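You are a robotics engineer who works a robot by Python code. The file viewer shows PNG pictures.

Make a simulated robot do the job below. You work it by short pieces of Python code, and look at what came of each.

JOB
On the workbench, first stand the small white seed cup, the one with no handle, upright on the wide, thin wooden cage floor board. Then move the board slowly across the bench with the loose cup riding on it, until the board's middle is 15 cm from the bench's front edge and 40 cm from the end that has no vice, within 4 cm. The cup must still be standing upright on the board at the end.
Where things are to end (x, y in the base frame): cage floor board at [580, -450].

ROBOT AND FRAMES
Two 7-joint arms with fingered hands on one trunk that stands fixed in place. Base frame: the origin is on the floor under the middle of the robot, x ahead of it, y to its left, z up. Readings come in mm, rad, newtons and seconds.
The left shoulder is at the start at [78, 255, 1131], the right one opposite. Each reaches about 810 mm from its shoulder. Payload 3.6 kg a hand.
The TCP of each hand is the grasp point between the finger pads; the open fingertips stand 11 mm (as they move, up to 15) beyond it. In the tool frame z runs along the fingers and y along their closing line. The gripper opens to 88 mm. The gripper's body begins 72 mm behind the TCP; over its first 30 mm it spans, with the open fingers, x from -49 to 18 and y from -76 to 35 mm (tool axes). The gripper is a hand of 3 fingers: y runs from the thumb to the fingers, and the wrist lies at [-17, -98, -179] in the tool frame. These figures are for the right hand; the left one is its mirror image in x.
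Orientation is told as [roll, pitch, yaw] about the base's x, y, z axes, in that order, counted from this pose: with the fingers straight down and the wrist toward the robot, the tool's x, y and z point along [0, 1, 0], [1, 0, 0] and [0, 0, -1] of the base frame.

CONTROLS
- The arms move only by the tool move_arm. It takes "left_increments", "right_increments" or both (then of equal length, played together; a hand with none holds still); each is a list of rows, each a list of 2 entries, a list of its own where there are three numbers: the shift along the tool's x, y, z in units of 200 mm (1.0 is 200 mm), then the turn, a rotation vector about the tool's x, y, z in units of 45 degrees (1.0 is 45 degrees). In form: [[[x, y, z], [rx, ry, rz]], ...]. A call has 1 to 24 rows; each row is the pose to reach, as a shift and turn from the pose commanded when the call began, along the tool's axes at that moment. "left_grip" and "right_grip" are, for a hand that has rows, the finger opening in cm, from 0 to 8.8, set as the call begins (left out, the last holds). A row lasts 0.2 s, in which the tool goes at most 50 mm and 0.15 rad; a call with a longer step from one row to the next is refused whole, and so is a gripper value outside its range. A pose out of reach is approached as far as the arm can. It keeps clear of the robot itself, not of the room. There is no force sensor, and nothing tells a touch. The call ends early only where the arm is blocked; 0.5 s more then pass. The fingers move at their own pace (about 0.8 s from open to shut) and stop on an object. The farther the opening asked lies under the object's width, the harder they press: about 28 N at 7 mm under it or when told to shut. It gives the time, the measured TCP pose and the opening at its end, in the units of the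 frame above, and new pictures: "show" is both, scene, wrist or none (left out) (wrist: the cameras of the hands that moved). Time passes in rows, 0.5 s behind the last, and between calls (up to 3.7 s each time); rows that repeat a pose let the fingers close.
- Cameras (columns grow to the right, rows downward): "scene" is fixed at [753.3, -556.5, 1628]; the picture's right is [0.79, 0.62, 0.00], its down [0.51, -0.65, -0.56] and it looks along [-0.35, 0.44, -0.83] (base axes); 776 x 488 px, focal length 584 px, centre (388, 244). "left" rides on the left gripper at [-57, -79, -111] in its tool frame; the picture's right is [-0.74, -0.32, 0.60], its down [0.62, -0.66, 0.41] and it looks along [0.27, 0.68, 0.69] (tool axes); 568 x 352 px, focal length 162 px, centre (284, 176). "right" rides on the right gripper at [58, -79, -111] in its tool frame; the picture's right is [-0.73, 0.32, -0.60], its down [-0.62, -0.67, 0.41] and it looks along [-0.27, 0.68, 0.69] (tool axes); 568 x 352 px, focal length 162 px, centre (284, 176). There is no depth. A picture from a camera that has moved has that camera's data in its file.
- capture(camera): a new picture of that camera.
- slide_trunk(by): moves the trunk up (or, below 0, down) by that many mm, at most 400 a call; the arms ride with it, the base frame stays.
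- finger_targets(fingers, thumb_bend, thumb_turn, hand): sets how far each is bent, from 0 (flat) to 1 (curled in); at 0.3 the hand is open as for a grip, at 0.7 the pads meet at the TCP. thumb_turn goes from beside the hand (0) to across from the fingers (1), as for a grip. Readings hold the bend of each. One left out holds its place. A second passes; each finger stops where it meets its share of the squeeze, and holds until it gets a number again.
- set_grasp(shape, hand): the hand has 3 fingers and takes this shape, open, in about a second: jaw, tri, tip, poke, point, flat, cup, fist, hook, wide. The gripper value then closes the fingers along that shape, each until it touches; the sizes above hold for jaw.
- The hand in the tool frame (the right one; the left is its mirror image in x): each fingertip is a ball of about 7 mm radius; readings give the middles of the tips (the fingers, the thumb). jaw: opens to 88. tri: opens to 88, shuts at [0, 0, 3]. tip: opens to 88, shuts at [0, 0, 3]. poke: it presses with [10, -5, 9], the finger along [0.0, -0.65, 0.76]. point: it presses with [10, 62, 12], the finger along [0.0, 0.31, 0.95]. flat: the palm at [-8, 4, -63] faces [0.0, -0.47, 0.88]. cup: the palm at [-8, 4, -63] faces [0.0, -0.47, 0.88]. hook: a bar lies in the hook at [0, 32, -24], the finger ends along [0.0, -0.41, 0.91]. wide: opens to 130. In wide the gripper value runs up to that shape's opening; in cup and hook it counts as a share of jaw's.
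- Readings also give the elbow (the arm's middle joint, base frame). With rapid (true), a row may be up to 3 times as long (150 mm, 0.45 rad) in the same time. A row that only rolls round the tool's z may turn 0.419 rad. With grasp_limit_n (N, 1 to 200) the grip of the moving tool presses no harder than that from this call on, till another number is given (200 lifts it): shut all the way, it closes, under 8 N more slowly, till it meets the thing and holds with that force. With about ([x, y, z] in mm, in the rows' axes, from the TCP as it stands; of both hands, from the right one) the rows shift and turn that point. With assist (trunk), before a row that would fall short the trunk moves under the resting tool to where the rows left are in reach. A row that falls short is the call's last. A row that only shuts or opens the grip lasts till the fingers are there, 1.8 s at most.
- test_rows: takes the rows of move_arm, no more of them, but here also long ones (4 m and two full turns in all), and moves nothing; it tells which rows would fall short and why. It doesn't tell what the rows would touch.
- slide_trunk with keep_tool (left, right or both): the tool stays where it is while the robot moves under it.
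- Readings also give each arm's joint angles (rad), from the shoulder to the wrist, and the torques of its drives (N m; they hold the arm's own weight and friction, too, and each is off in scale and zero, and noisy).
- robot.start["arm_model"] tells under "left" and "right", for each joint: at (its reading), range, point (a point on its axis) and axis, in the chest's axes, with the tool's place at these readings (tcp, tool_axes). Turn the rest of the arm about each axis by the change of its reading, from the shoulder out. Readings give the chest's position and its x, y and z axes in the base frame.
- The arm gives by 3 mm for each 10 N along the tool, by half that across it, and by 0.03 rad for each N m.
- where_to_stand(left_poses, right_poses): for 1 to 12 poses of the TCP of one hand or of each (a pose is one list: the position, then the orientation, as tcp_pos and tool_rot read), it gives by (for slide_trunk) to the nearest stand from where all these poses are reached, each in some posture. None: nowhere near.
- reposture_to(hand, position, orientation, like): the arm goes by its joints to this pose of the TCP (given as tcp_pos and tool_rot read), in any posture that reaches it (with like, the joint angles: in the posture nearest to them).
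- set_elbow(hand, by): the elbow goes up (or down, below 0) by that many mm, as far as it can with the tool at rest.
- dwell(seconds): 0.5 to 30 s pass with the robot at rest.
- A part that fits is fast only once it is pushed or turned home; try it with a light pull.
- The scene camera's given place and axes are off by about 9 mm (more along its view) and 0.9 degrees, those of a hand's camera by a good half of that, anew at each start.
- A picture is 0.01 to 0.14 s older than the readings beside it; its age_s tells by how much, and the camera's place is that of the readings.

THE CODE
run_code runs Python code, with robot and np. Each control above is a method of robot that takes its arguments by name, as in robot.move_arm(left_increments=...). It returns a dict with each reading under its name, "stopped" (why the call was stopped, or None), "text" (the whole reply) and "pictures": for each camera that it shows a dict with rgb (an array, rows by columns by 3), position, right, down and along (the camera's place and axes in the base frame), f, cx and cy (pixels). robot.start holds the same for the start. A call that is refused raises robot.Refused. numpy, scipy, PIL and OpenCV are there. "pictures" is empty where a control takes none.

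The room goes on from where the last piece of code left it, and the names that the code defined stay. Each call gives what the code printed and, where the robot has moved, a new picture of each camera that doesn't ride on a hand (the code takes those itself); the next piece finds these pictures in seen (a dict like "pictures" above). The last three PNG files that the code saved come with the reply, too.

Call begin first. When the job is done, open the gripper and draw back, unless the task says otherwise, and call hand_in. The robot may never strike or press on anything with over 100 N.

Request:
begin()

```text
The code runs in /workdir/runs/start0.
time_s: 0.0
left_tcp_pos: [517.1, 28.8, 1150.0]
left_tool_rot: [0.0, 0.002, -0.002]
left_opening: 87.4
left_shape: jaw
left_bend: [0.3, 0.3, 0.97]
left_fingertips: [[-9.7, 51.3, 2.7], [10.1, 50.7, 3.1], [0.4, -51.6, 1.4]]
left_joint angles: [1.801, 0.183, -0.998, 1.682, 1.004, -2.016, 1.203]
left_joint torques: [13.69, -1.04, 3.9, 0.13, -0.37, 0.0, 0.02]
left_elbow: [384.5, 285.9, 1171.9]
right_tcp_pos: [377.5, -417.8, 1163.0]
right_tool_rot: [0.001, 0.002, 0.002]
right_opening: 87.7
right_shape: jaw
right_bend: [0.3, 0.3, 0.97]
right_fingertips: [[10.3, 51.3, 3.5], [-9.7, 50.4, 3.2], [0.5, -51.2, 0.7]]
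right_joint angles: [0.773, 2.124, -0.152, 2.135, 1.981, -1.147, 0.438]
right_joint torques: [2.79, 7.57, 5.43, -3.81, -0.11, 0.39, 0.12]
right_elbow: [10.0, -525.3, 1277.3]
trunk travel left (down, up): [-275.0, 482.0]
chest position: [62.4, -1.2, 1132.6]
chest axes: [[0.9881, 0.0002, -0.1537], [0.0, 1.0, 0.0011], [0.1537, -0.0011, 0.9881]]
at 0 s; pictures: scene
```

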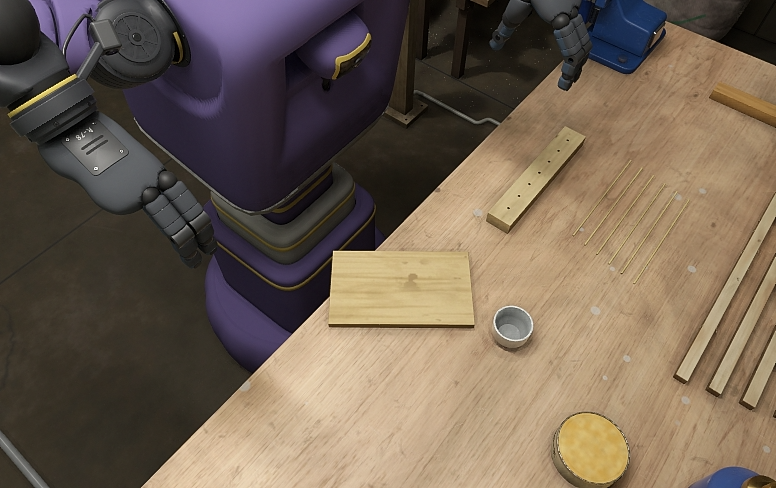

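```python
import numpy as np
from PIL import Image
print(robot.start.keys())
print(robot.start['arm_model'])
def save(p,name,scale=1):
    im=Image.fromarray(np.asarray(p['rgb']).astype(np.uint8))
    if scale!=1: im=im.resize((int(im.width*scale),int(im.height*scale)),Image.LANCZOS)
    im.save(name)
P={}
for c in ['scene','left','right']:
    r=robot.capture(camera=c)
    p=r['pictures'][c]; P[c]=p
    print(c,{k:v for k,v in p.items() if k!='rgb'})
    save(p,c+'.png',2)
```

```text
dict_keys(['stopped', 'text', 'time_s', 'left_tcp_pos', 'left_tool_rot', 'left_opening', 'left_shape', 'left_bend', 'left_fingertips', 'left_joint angles', 'left_joint torques', 'left_elbow', 'right_tcp_pos', 'right_tool_rot', 'right_opening', 'right_shape', 'right_bend', 'right_fingertips', 'right_joint angles', 'right_joint torques', 'right_elbow', 'trunk travel left (down, up)', 'chest position', 'chest axes', 'pictures', 'arm_model'])
{'left': {'at': [1.80101, 0.18291, -0.99903, 1.6825, 1.00391, -2.01568, 1.20218], 'range': [[-1.15192, 2.96706], [-0.40143, 2.56563], [-2.56563, 2.56563], [0.03491, 2.51327], [-2.86234, 2.86234], [-2.00713, 2.00713], [-3.00197, 3.00197]], 'point': [[16.5, 187.8, 0.3], [16.5, 255.9, 0.2], [106.1, 272.9, 21.5], [315.7, 288.5, 87.5], [335.9, 213.6, 145.1], [319.6, 48.8, 249.6], [359.1, 48.7, 211.4]], 'axis': [[-0.0002, -1.0, 0.0011], [-0.2311, 0.0011, 0.9729], [-0.9567, -0.1819, -0.227], [0.29, -0.533, -0.7949], [0.0832, 0.8414, -0.5339], [-0.6485, -0.3611, -0.6701], [-0.7188, 0.0008, 0.6952]], 'slides': [False, False, False, False, False, False, False], 'tcp': [444.1, 31.8, 88.1], 'tool_axes': [[0.0, 1.0, -0.0012], [0.9878, 0.0002, 0.1557], [0.1557, -0.0012, -0.9878]]}, 'right': {'at': [0.77388, 2.12476, -0.15237, 2.13419, 1.9806, -1.14686, 0.4372], 'range':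 [[-1.15192, 2.96706], [-0.40143, 2.56563], [-2.56563, 2.56563], [0.03491, 2.51327], [-2.86234, 2.86234], [-2.00713, 2.00713], [-3.00197, 3.00197]], 'point': [[16.5, -185.3, 0.7], [16.4, -253.4, 0.8], [-18.1, -332.9, 36.0], [-75.5, -520.9, 135.6], [8.0, -507.4, 182.6], [178.2, -431.6, 242.7], [217.8, -431.6, 204.5]], 'axis': [[-0.0002, -1.0, 0.0011], [-0.7132, -0.0006, -0.701], [-0.3689, -0.85, 0.3761], [-0.4809, 0.5208, 0.7053], [0.8695, 0.3869, 0.3072], [0.2952, -0.9055, 0.3049], [0.7187, 0.0001, -0.6953]], 'slides': [False, False, False, False, False, False, False], 'tcp': [302.7, -414.9, 81.2], 'tool_axes': [[-0.0008, 1.0, -0.0007], [0.9878, 0.0009, 0.1556], [0.1556, -0.0005, -0.9878]]}}
scene {'position': array([ 753.3, -556.5, 1628. ]), 'right': array([0.7879, 0.6158, 0.    ]), 'down': array([ 0.5088, -0.651 , -0.5634]), 'along': array([-0.3469,  0.4439, -0.8262]), 'f': 584.1, 'cx': 388.0, 'cy': 244.0, 'age_s': 0.039}
left {'position': array([ 438.4,  -28. , 1260. ]), 'right': array([-0.3195, -0.7346, -0.5986]), 'down': array([-0.6658,  0.6236, -0.4097]), 'along': array([ 0.6742,  0.2676, -0.6883]), 'f': 162.4, 'cx': 284.0, 'cy': 176.0, 'age_s': 0.041}
right {'position': array([ 298.5, -360.8, 1275.6]), 'right': array([ 0.3204, -0.7357,  0.5967]), 'down': array([-0.6644, -0.6236, -0.4121]), 'along': array([ 0.6752, -0.2644, -0.6886]), 'f': 162.4, 'cx': 284.0, 'cy': 176.0, 'age_s': 0.026}
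at 0 s; pictures: scene.png, left.png, right.png
```

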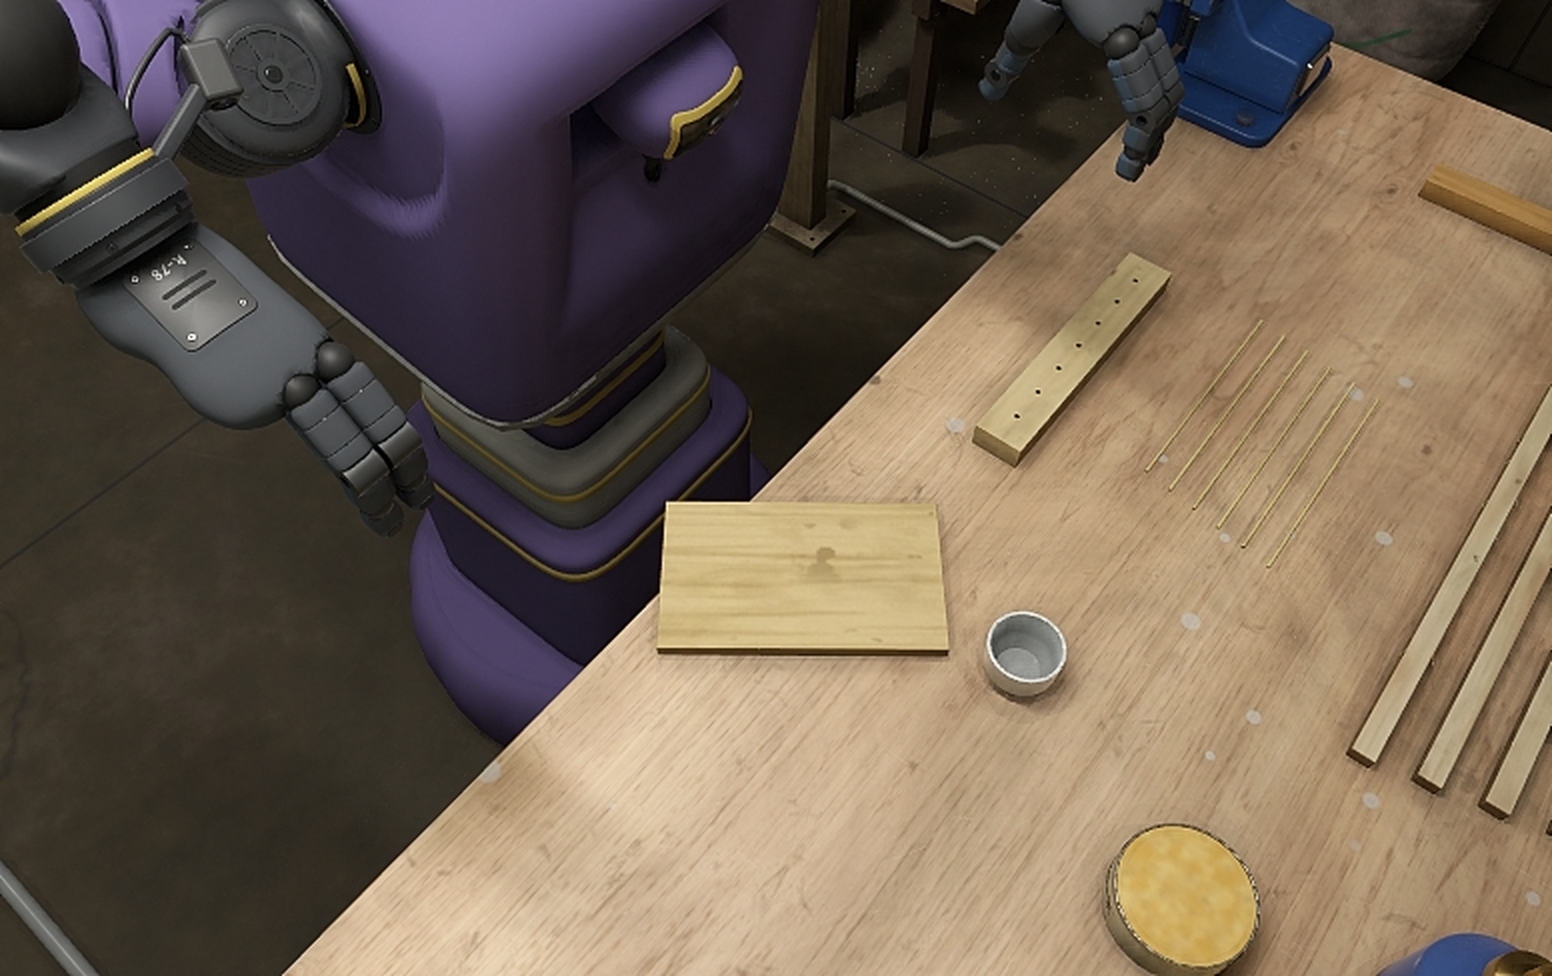

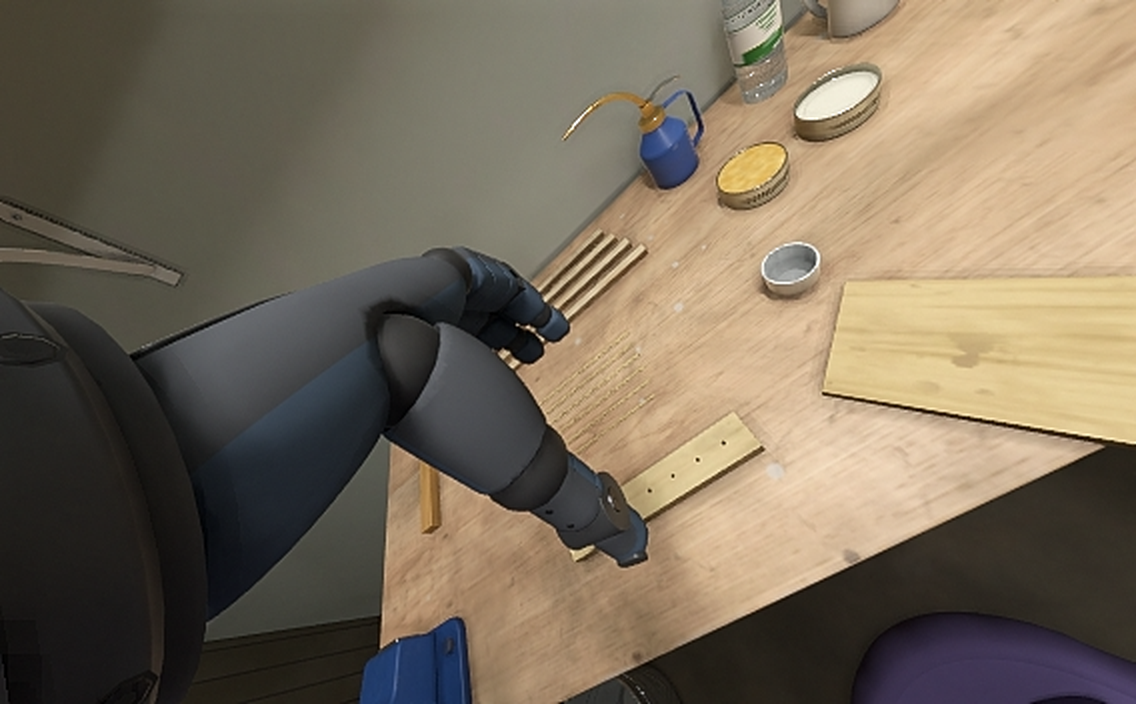

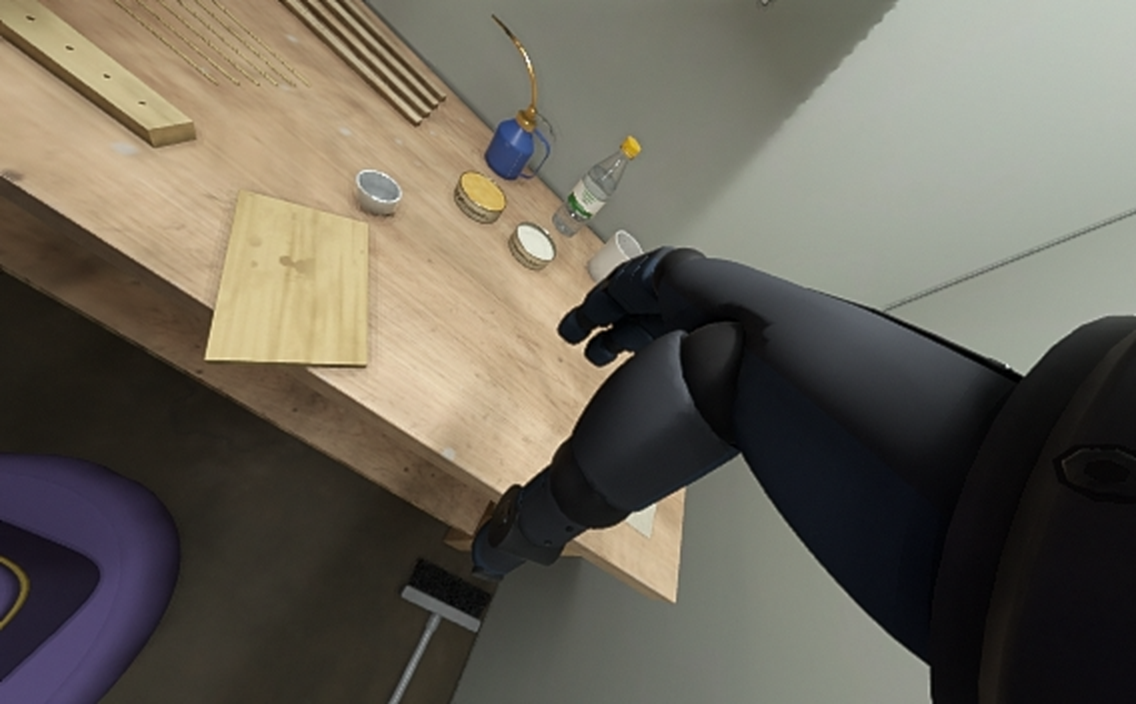

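```python
def ray(p,u,v):
    d=p['along']+p['right']*(u-p['cx'])/p['f']+p['down']*(v-p['cy'])/p['f']
    return np.array(p['position'],float),d/np.linalg.norm(d)
def tri(obs):
    A=np.zeros((3,3));b=np.zeros(3);rs=[]
    for p,u,v in obs:
        o,d=ray(p,u,v);M=np.eye(3)-np.outer(d,d);A+=M;b+=M@o;rs.append((o,M))
    x=np.linalg.solve(A,b)
    return x.round(1),[round(float(np.linalg.norm(M@(x-o))),1) for o,M in rs]
def onz(p,u,v,z):
    o,d=ray(p,u,v);return (o+d*(z-o[2])/d[2])
def proj(p,x):
    d=np.array(x,float)-p['position'];w=d@p['along']
    return np.array([p['cx']+p['f']*(d@p['right'])/w,p['cy']+p['f']*(d@p['down'])/w])
S,L,R=P['scene'],P['left'],P['right']
h=lambda p,u,v:(p,u/2,v/2)
print('A',tri([h(S,666,502),h(R,205,359)]))
print('B',tri([h(S,937,504),h(R,241,191),h(L,823,393)]))
print('C',tri([h(S,948,650),h(R,369,222),h(L,846,282)]))
print('D',tri([h(S,658,648),h(R,367,365)]))
print('cup',tri([h(S,1026,647),h(R,378,186),h(L,791,262)]))
print('spot',tri([h(S,955,425),h(R,124,149),h(L,774,471)]))
print('spot2',tri([h(S,1190,621),h(R,345,131),h(L,679,308)]))
print('spot3',tri([h(S,491,772),h(R,449,454)]))
print('knot',tri([h(S,875,380),h(R,12,176),h(L,850,556)]))
print('tin',tri([h(S,1184,893),h(R,482,191),h(L,752,167)]))
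```

```text
A (array([ 383.6, -213.1,  887.5]), [6.6, 6.6])
B (array([542.5, -92.9, 892.1]), [7.2, 9.4, 5.1])
C (array([ 618.3, -186.5,  894. ]), [9.4, 12.0, 4.4])
D (array([ 460.3, -307.8,  884.2]), [7.6, 7.6])
cup (array([ 660.9, -163.9,  916.3]), [9.7, 13.6, 6.4])
spot (array([508.8, -13.7, 881.5]), [6.9, 10.0, 4.9])
spot2 (array([739.1, -53. , 878.2]), [9.1, 13.4, 6.2])
spot3 (array([ 431. , -442.7,  872.9]), [8.4, 8.4])
knot (array([432. , -17.9, 883.4]), [6.3, 9.1, 4.7])
tin (array([ 821.9, -241.5,  910.9]), [11.3, 16.5, 7.3])
at 0 s; pictures: none, as the robot has not moved
```

```python
from scipy.spatial.transform import Rotation as Rot
R0=np.array([[0,1,0],[1,0,0],[0,0,-1.]]).T
def Rm(rpy): return Rot.from_euler('xyz',rpy).as_matrix()@R0
def rpy_of(M): return Rot.from_matrix(M@R0.T).as_euler('xyz')
last=dict(robot.start)
def upd(r):
    global last
    for k,v in r.items():
        last[k]=v
    return r
cmd={s:(np.array(last[s+'_tcp_pos'],float),Rm([0,0,0])) for s in ['left','right']}
def rows_to(side,pos,M,step=30,astep=0.1,n=None,ease=True):
    p0,M0=cmd[side]
    d=M0.T@(np.array(pos,float)-p0); rv=Rot.from_matrix(M0.T@M).as_rotvec()
    if n is None: n=int(max(1,np.ceil(np.linalg.norm(d)/step),np.ceil(np.linalg.norm(rv)/astep)))
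    return d,rv,n
def status(side='right'):
    print('t',last['time_s'],side,'pos',last[side+'_tcp_pos'],'rot',last[side+'_tool_rot'],'open',last[side+'_opening'],'stopped',last.get('stopped'))
def goto(side,pos,rpy=None,step=30,astep=0.1,grip=None,show=None,hold=0,verbose=True,**kw):
    p0,M0=cmd[side]
    M=M0 if rpy is None else Rm(rpy)
    pos=np.array(pos,float)
    d,rv,n=rows_to(side,pos,M,step,astep)
    k=0
    while k<n:
        m=min(24-hold,n-k)
        pc,Mc=cmd[side]
        rows=[]
        for i in range(k+1,k+m+1):
            t=i/n
            pi=p0+M0@d*t; Mi=M0@Rot.from_rotvec(rv*t).as_matrix()
            rows.append([(Mc.T@(pi-pc)/200).tolist(),(Rot.from_matrix(Mc.T@Mi).as_rotvec()/(np.pi/4)).tolist()])
        k+=m
        if k>=n: rows+= [rows[-1]]*hold
        a={side+'_increments':rows}
        if grip is not None: a[side+'_grip']=grip
        if show and k>=n: a['show']=show
        r=upd(robot.move_arm(**a,**kw))
        cmd[side]=(pi,Mi)
        if r['stopped']:
            print('STOPPED',r['stopped']); print(r['text'])
            cmd[side]=(np.array(r[side+'_tcp_pos'],float),Rm(r[side+'_tool_rot']))
            break
    if verbose: status(side)
    return r
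shots=[]
def snap(c,name=None,scale=2):
    r=robot.capture(camera=c); p=dict(r['pictures'][c]); p['cam']=c
    for s in ['left','right']:
        p[s+'_pos']=np.array(last[s+'_tcp_pos'],float); p[s+'_M']=Rm(last[s+'_tool_rot']); p[s+'_tips']=np.array(last[s+'_fingertips'],float)
    shots.append(p)
    if name: save(p,name,scale)
    return p
for c in ['scene','left','right']: snap(c)
r=goto('right',[470,-340,1100],[0,0,0.5])
print(r['text'])
snap('right','r1.png');snap('left','l1.png');snap('scene');
```

```text
t 2.3 right pos [465.7, -338.6, 1102.3] rot [0.005, -0.002, 0.5] open 87.7 stopped None
time_s: 2.3
left_tcp_pos: [517.3, 28.9, 1150.0]
left_tool_rot: [0.0, 0.002, -0.002]
left_opening: 87.4
left_shape: jaw
left_bend: [0.3, 0.3, 0.97]
left_fingertips: [[-9.7, 51.3, 2.7], [10.1, 50.7, 3.1], [0.4, -51.6, 1.4]]
left_joint angles: [1.801, 0.182, -0.998, 1.682, 1.004, -2.018, 1.203]
left_joint torques: [13.94, -1.54, 3.87, 0.48, -0.33, 0.05, 0.01]
left_elbow: [384.5, 285.9, 1171.9]
right_tcp_pos: [465.7, -338.6, 1102.3]
right_tool_rot: [0.005, -0.002, 0.5]
right_opening: 87.7
right_shape: jaw
right_bend: [0.3, 0.3, 0.97]
right_fingertips: [[10.3, 51.3, 3.5], [-9.7, 50.4, 3.2], [0.5, -51.2, 0.7]]
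right_joint angles: [0.031, 2.058, 0.33, 2.007, 2.059, -0.881, 0.047]
right_joint torques: [7.19, 8.02, 6.05, -3.16, 0.02, 0.42, 0.13]
right_elbow: [121.7, -526.8, 1281.2]
right joints allow a turn about the tool's z of: [2.793, -2.443]
trunk travel left (down, up): [-275.0, 482.0]
chest position: [62.8, -1.2, 1132.6]
chest axes: [[0.9881, 0.0002, -0.1541], [-0.0001, 1.0, 0.001], [0.1541, -0.001, 0.9881]]
at 2 s; pictures: scene, r1.png, l1.png
```

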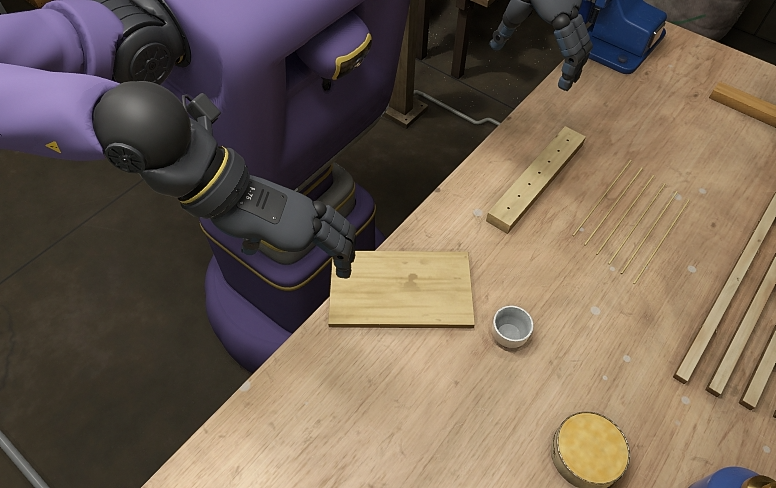

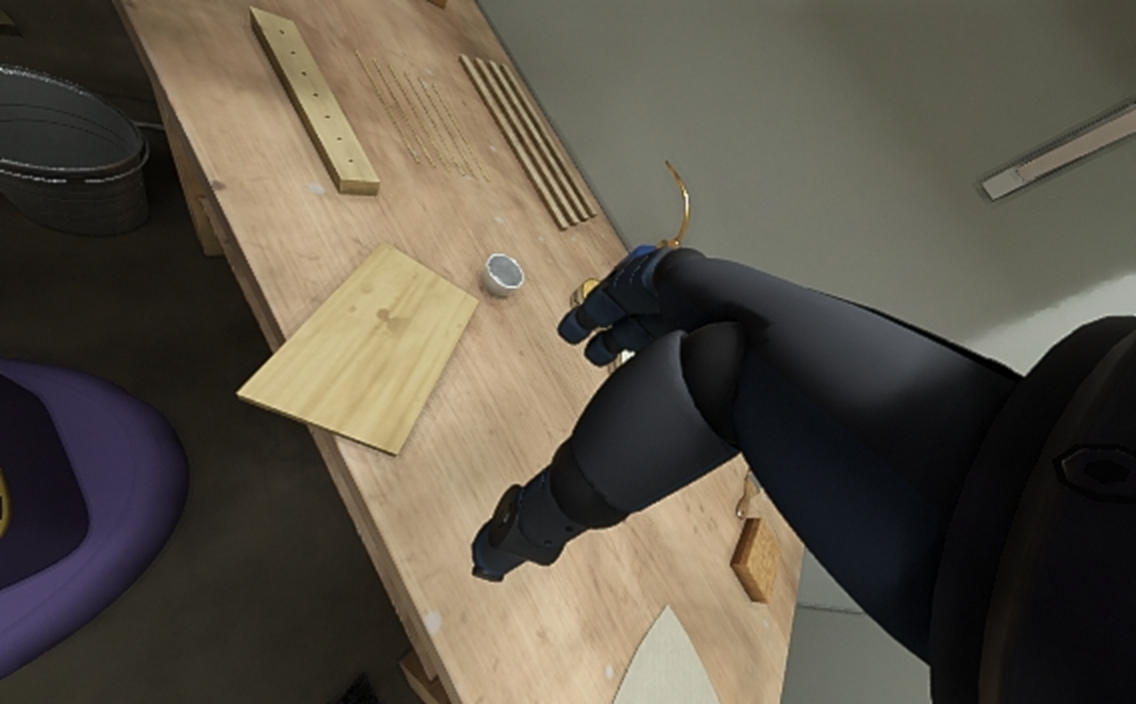

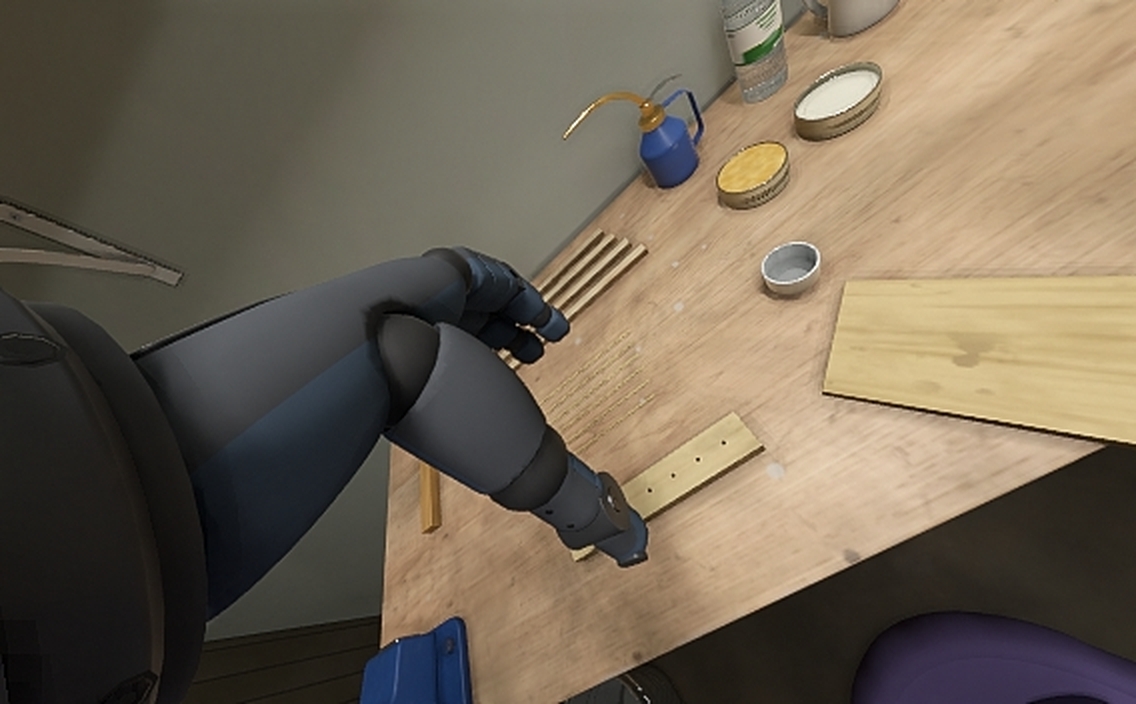

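```python
r=upd(robot.dwell(seconds=1)); status()
snap('right','r1.png')
r=goto('right',[600,-280,1020],[0,0,0.5],hold=3)
snap('right','r2.png');snap('scene')
r=goto('right',[600,-190,1000],[0,0,0.0],hold=3)
snap('right','r3.png');snap('scene')
print(len(shots))
```

```text
t 3.3 right pos [467.6, -339.7, 1101.8] rot [0.005, 0.0, 0.5] open 87.7 stopped None
t 5.3 right pos [596.9, -278.7, 1022.2] rot [0.005, 0.0, 0.5] open 87.7 stopped None
t 7.1 right pos [598.3, -187.8, 1002.8] rot [0.0, -0.001, 0.003] open 87.7 stopped None
11
at 7 s; pictures: scene, r1.png, r2.png, r3.png
```

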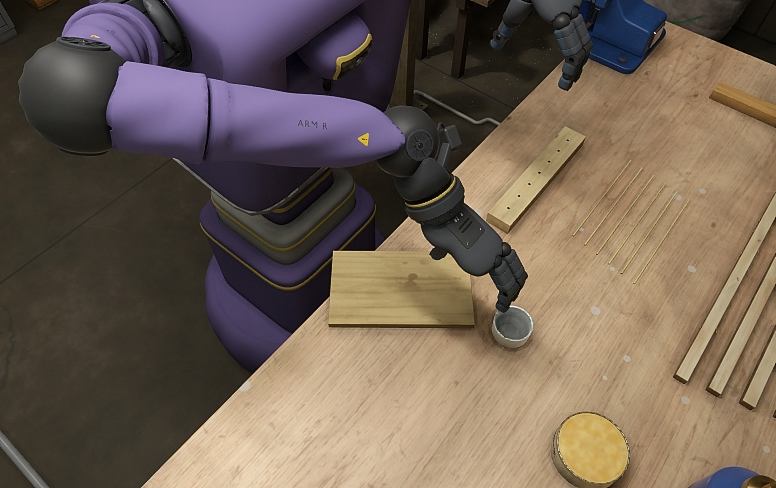

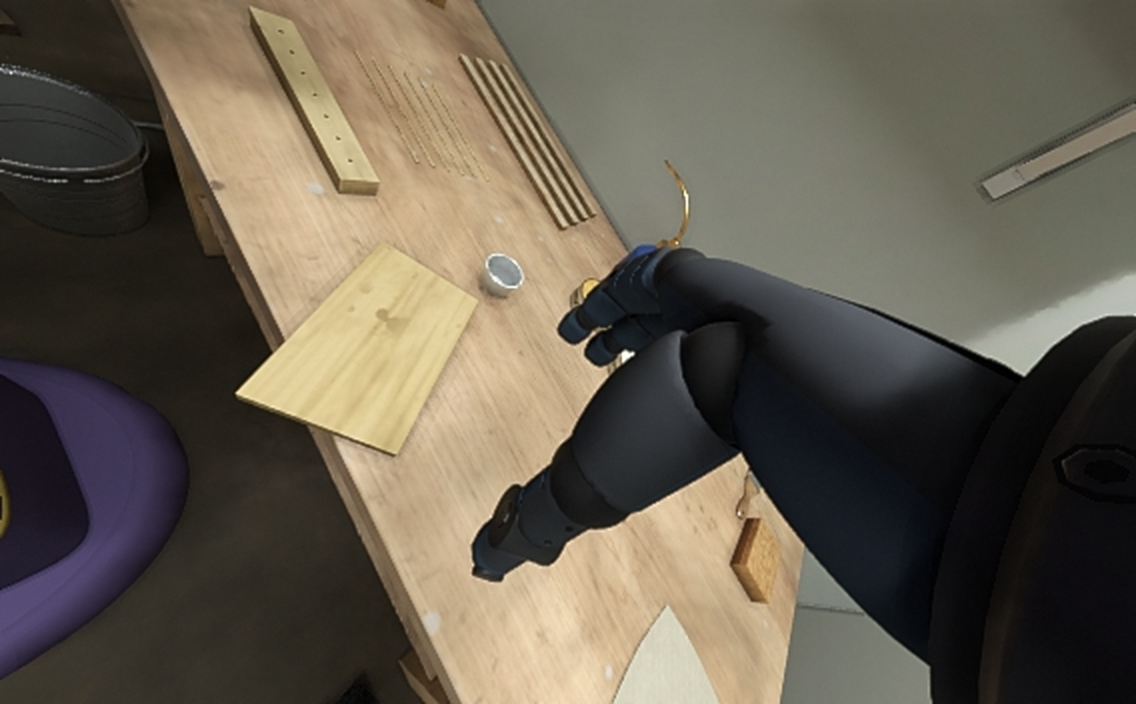

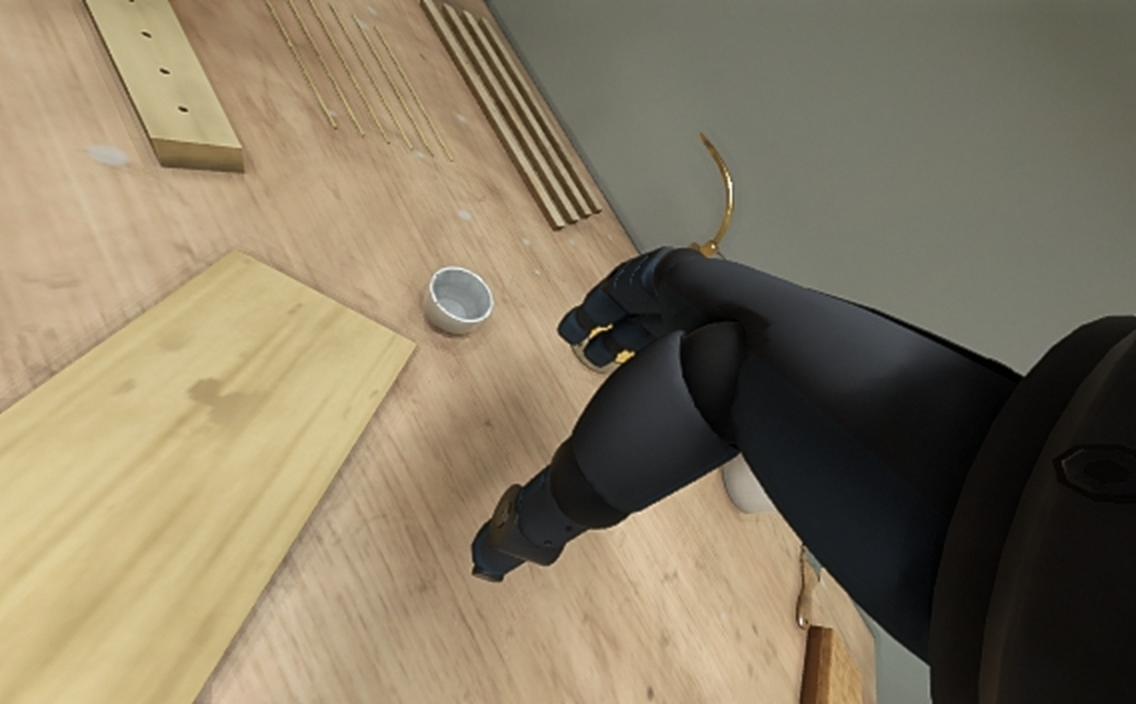

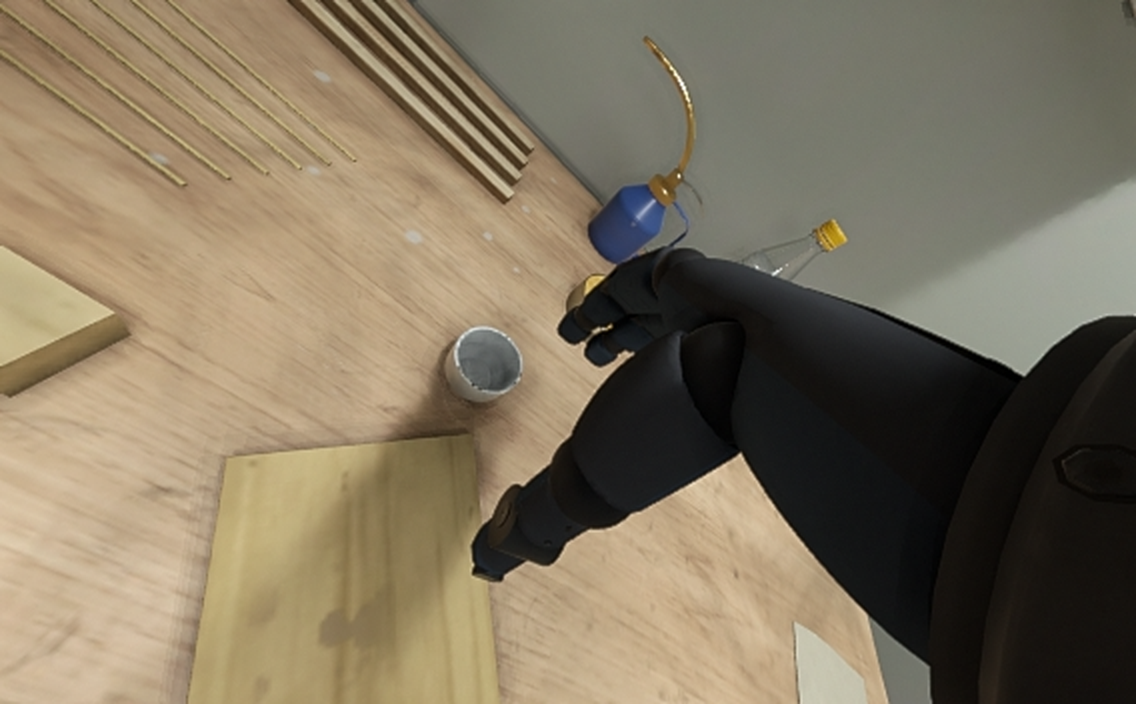

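```python
from scipy.optimize import least_squares
OBS={
'A':{0:(666,502),2:(205,359),6:(236,394)},
'B':{0:(937,504),2:(241,191),1:(823,393),6:(384,243),7:(237,250),9:(226,458)},
'C':{0:(948,650),2:(369,222),1:(846,282),6:(478,299),7:(416,345),9:(471,434)},
'D':{0:(658,648),2:(367,365),6:(397,453)},
'cup':{0:(1026,647),2:(378,186),1:(791,262),6:(504,271),7:(461,294),9:(488,360)},
's1':{0:(955,425),2:(124,149),1:(774,471),6:(316,189),7:(108,155)},
's2':{0:(1190,621),2:(345,131),1:(679,308),6:(499,219),7:(464,215),9:(414,237)},
's3':{0:(491,772),2:(449,454),6:(432,622)},
'knot':{0:(875,380),2:(12,176),1:(850,556),6:(217,185)},
'h1':{0:(1017,416),2:(142,102),1:(723,443),6:(351,161),7:(183,109)},
'h2':{0:(1038,392),2:(107,76),1:(697,460),6:(339,139),7:(165,71)},
'h3':{0:(1058,368),2:(70,48),1:(673,476),6:(327,117),7:(146,35)},
's4':{0:(1383,538),9:(322,76),7:(460,118)},
's5':{0:(1253,717),9:(488,236),1:(675,265),7:(527,242)},
'k1':{0:(1146,470),9:(185,184),7:(335,127)},
'k6':{0:(1268,567),9:(355,160),7:(452,160)},
}
CAL={c:np.zeros(6) for c in ['scene','left','right']}
def corr(p,cal=None):
    c=(CAL if cal is None else cal)[p['cam']]
    M=np.array([p['right'],p['down'],p['along']]).T
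    U,_,Vt=np.linalg.svd(M);M=U@Vt
    M2=M@Rot.from_rotvec(c[3:]).as_matrix()
    q=dict(p);q['position']=p['position']+M@c[:3];q['right'],q['down'],q['along']=M2.T
    return q
def BA(OBS,flat=('s1','s2','s3','knot','s4','s5')):
    names=list(OBS)
    X0=[tri([(corr(shots[i]),u/2,v/2) for i,(u,v) in OBS[n].items()])[0] for n in names]
    def unpack(x):
        cal={c:x[6*i:6*i+6]*[1,1,1,.001,.001,.001] for i,c in enumerate(['scene','left','right'])}
        return cal,x[18],x[19:].reshape(-1,3)
    def res(x):
        cal,zb,X=unpack(x);out=[]
        cs={}
        for n,Xn in zip(names,X):
            for i,(u,v) in OBS[n].items():
                if i not in cs: cs[i]=corr(shots[i],cal)
                out+=list((proj(cs[i],Xn)-[u/2,v/2])/0.5)
            if n in flat: out.append((Xn[2]-zb)/0.3)
        out+=list(cal['scene']/[6,6,9,.01,.01,.01])+list(cal['left']/[3,3,5,.006,.006,.006])+list(cal['right']/[3,3,5,.006,.006,.006])
        return np.array(out)
    s=least_squares(res,np.r_[np.zeros(18),880,np.ravel(X0)],loss='soft_l1')
    cal,zb,X=unpack(s.x)
    cov=np.linalg.inv(s.jac.T@s.jac)
    print('zb',zb,'+-',np.sqrt(cov[18,18]),'rms',np.sqrt(np.mean(s.fun**2)))
    for c in cal: print(c,cal[c].round(4))
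    for n,Xn in zip(names,X):
        print(n,Xn.round(1),{i:(proj(corr(shots[i],cal),Xn)*2-uv).round(1).tolist() for i,uv in OBS[n].items()})
    return cal,zb,dict(zip(names,X))
CAL,zb,X=BA(OBS)
for a,b in ['AB','BC','CD','DA']: print(a,b,np.linalg.norm(X[a]-X[b]))
```

```text
zb 881.2944567828099 +- 4.158917887045306 rms 0.6985824061513198
scene [ 6.5970e+00 -5.8576e+00  2.7272e+01  5.0000e-04 -6.1000e-03 -1.4500e-02]
left [-1.1137e+00  3.5106e+00  3.3912e+00 -2.5000e-03 -1.5000e-03  4.1000e-03]
right [ 4.0187e+00 -2.3753e+00  6.8180e+00 -1.2300e-02 -1.7000e-03 -2.4000e-03]
A [ 386.2 -215.5  893.7] {0: [0.1, -0.4], 2: [-0.1, 0.8], 6: [0.4, -0.1]}
B [541.4 -91.4 891.3] {0: [-1.0, 0.8], 2: [-1.2, -0.6], 1: [-1.5, -0.5], 6: [-1.2, -0.9], 7: [-1.0, 0.4], 9: [1.1, -0.2]}
C [ 615.3 -184.1  892.7] {0: [0.7, -0.6], 2: [-0.8, 2.1], 1: [0.1, 0.2], 6: [0.5, 2.0], 7: [0.4, -0.6], 9: [0.3, 0.4]}
D [ 461.3 -307.2  892.6] {0: [0.2, -0.1], 2: [-0.6, -0.3], 6: [0.4, 0.8]}
cup [ 657.4 -161.2  915.4] {0: [-0.3, -1.2], 2: [0.8, 0.8], 1: [-1.5, 2.5], 6: [0.4, 0.0], 7: [0.2, 0.4], 9: [0.4, 0.0]}
s1 [507.6 -13.5 881.3] {0: [0.4, -0.1], 2: [0.3, -0.2], 1: [0.8, 0.2], 6: [-0.2, -0.3], 7: [0.1, -0.0]}
s2 [732.3 -53.8 881.3] {0: [0.1, -0.0], 2: [0.1, 0.3], 1: [0.1, -0.8], 6: [-0.2, 0.8], 7: [-0.0, 0.0], 9: [-0.7, -0.3]}
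s3 [ 432.8 -438.   881.4] {0: [-0.3, 0.9], 2: [-0.7, 0.2], 6: [-0.4, -0.6]}
knot [431.8 -16.3 881.3] {0: [0.0, -0.2], 2: [0.4, -0.6], 1: [0.1, 1.2], 6: [0.2, 0.4]}
h1 [546.8   7.3 903.5] {0: [0.1, 0.0], 2: [0.2, 0.7], 1: [-0.0, 0.0], 6: [-0.2, -0.4], 7: [0.1, -0.3]}
h2 [546.9  38.2 903. ] {0: [0.4, -0.1], 2: [0.1, 0.3], 1: [0.1, -0.4], 6: [-0.2, -0.5], 7: [-0.2, 0.2]}
h3 [546.4  68.6 902.7] {0: [0.3, 0.5], 2: [-0.1, 0.6], 1: [0.2, -0.4], 6: [-0.3, -0.2], 7: [-0.0, -0.4]}
s4 [809.8  97.3 881.2] {0: [-0.5, -0.3], 9: [0.1, -0.8], 7: [1.5, 0.3]}
s5 [799.  -92.4 881.3] {0: [0.2, 0.2], 9: [-0.2, -0.3], 1: [0.7, -0.8], 7: [-1.1, -0.0]}
k1 [645.5  38.6 884.6] {0: [-0.4, 0.8], 9: [-0.3, -0.2], 7: [0.5, -0.2]}
k6 [755.3  20.1 882.9] {0: [-0.1, -0.1], 9: [0.0, -0.5], 7: [-0.1, 0.8]}
A B 198.62475228497095
B C 118.53386040955515
C D 197.15053977798468
D A 118.54754692432849
at 7 s; pictures: none, as the robot has not moved
```

```python
from PIL import ImageDraw
def crop(p,box,scale=6,pts=(),circles=(),lines=(),grid=False):
    im=Image.fromarray(np.asarray(p['rgb']).astype(np.uint8)).crop(box)
    im=im.resize((im.width*scale,im.height*scale),Image.BICUBIC)
    d=ImageDraw.Draw(im);q=corr(p)
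    T=lambda x:(proj(q,x)-box[:2])*scale
    for x in pts:
        u,v=T(x);d.line([u-5,v,u+5,v],fill='red');d.line([u,v-5,u,v+5],fill='red')
    for x,rad in circles:
        u,v=T(x);rr=rad*q['f']/((x-q['position'])@q['along'])*scale
        d.ellipse([u-rr,v-rr,u+rr,v+rr],outline='lime')
    for ln in lines:
        d.line([tuple(T(x)) for x in ln],fill='red')
    return im
def tips(p,s): return [p[s+'_pos']+p[s+'_M']@t for t in p[s+'_tips']]
def ring(c,r,n=40): return [np.array(c,float)+[r*np.cos(a),r*np.sin(a),0] for a in np.linspace(0,2*np.pi,n)]
def montage(ims,name,cols=None):
    cols=cols or len(ims);w=max(i.width for i in ims);h=max(i.height for i in ims)
    rows=-(-len(ims)//cols);M=Image.new('RGB',(w*cols,h*rows))
    for k,i in enumerate(ims): M.paste(i,((k%cols)*w,(k//cols)*h))
    M.save(name)
def around(p,x,hw=40,scale=6,**kw):
    u,v=proj(corr(p),x).round().astype(int)
    return crop(p,(u-hw,v-hw,u+hw,v+hw),scale,**kw)
ims=[]
for i,s in [(0,'right'),(0,'left'),(5,'right'),(8,'right'),(10,'right')]:
    p=shots[i];ims.append(around(p,p[s+'_pos'],60,4,circles=[(t,7) for t in tips(p,s)]))
p=shots[9];ims.append(around(p,p['right_pos'],80,3,circles=[(t,7) for t in tips(p,'right')]))
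montage(ims,'tips.png',3)
c=X['cup']
montage([around(shots[i],c,30,8,lines=[ring(c,25),ring([c[0],c[1],zb],20)]) for i in [0,1,2,6,7,9]],'cup.png',3)
```

```text
at 7 s; pictures: tips.png, cup.png
```

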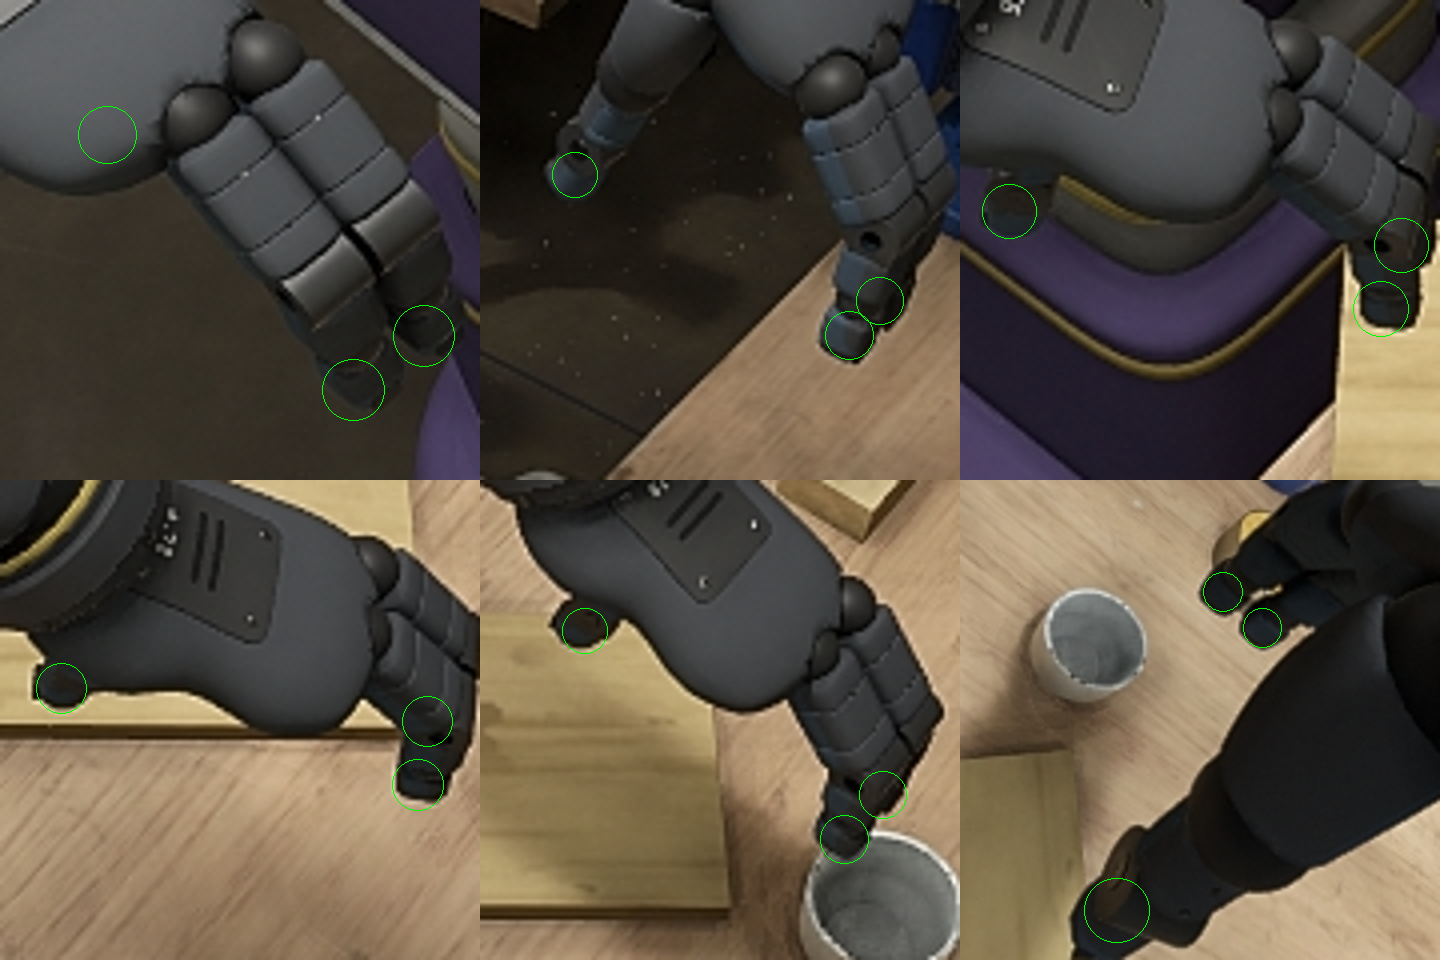

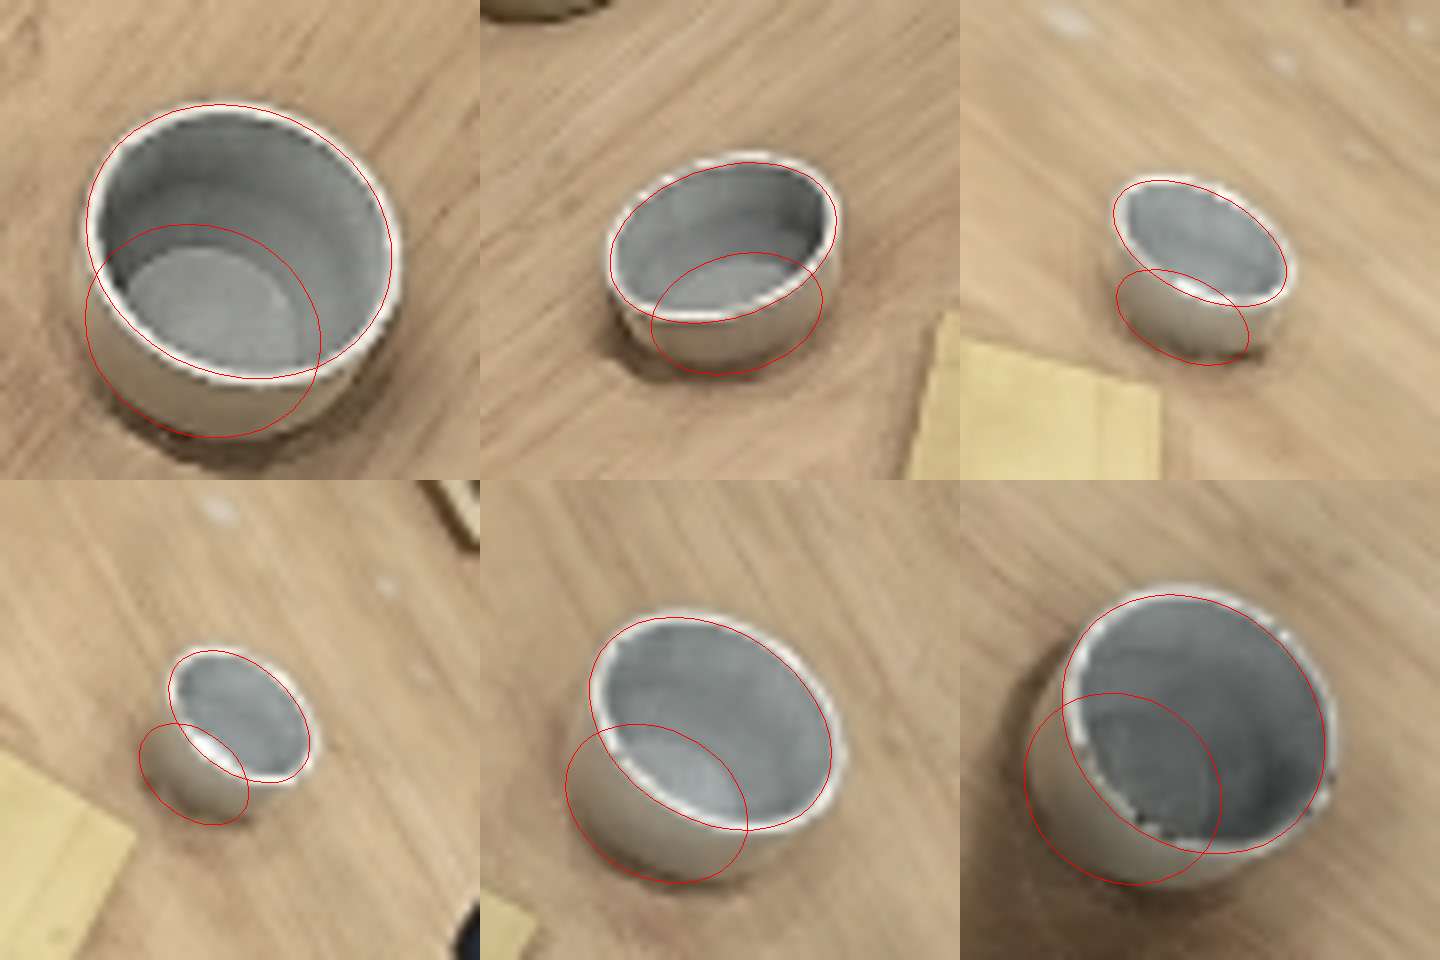

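```python
q=corr(shots[6])
for n,(u,v) in {'sheet tip':(668,606),'sheet l':(614,702),'sheet r':(718,702),'block':(733,566),'block2':(755,602)}.items(): print(n,onz(q,u/2,v/2,zb).round())
q=corr(shots[2])
for n,(u,v) in {'bench corner':(675,602),'end edge':(685,495),'front':(305,367),'front2':(0,181)}.items(): print(n,onz(q,u/2,v/2,zb).round())
q=corr(shots[0])
for n,(u,v) in {'front':(285,974),'front2':(750,500),'front3':(1000,245),'rail':(1016,466),'rail2':(973,440)}.items(): print(n,onz(q,u/2,v/2,zb).round())
def meas(side='right'): return np.array(last[side+'_tcp_pos'],float)
def fine(side,pos,rpy=None,tol=1.0,it=2,**kw):
    pos=np.array(pos,float)
    off=cmd[side][0]-meas(side)
    goto(side,pos+np.clip(off,-4,4),rpy,hold=3,verbose=False,**kw)
    for i in range(it):
        e=pos-meas(side)
        if np.linalg.norm(e)<tol: break
        goto(side,cmd[side][0]+np.clip(e,-4,4),hold=3,verbose=False)
    status(side); print('  cmd',cmd[side][0].round(1))
CUP=np.array([658,-161.5])
fine('right',[*CUP,955],[0,0,0],step=20,grip=7.8)
print(last['right_fingertips'])
p=snap('right','r.png');s=snap('scene');l=snap('left','l.png')
```

```text
sheet tip [ 653. -626.  881.]
sheet l [ 535. -618.  881.]
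sheet r [ 648. -744.  881.]
block [ 805. -698.  881.]
block2 [ 807. -760.  881.]
bench corner [ 430. -847.  881.]
end edge [ 597. -848.  881.]
front [ 429. -267.  881.]
front2 [423. -19. 881.]
front [ 429. -598.  881.]
front2 [ 428. -169.  881.]
front3 [427. 177. 881.]
rail [566. -17. 881.]
rail2 [527. -17. 881.]
t 9.8 right pos [637.1, -171.4, 969.2] rot [0.003, 0.0, 0.003] open 76.7 stopped None
  cmd [ 667.7 -155.7  944.2]
[[10.0, 45.9, 2.9], [-9.7, 46.1, 2.8], [0.0, -47.0, 2.4]]
at 10 s; pictures: scene, r.png, l.png
```

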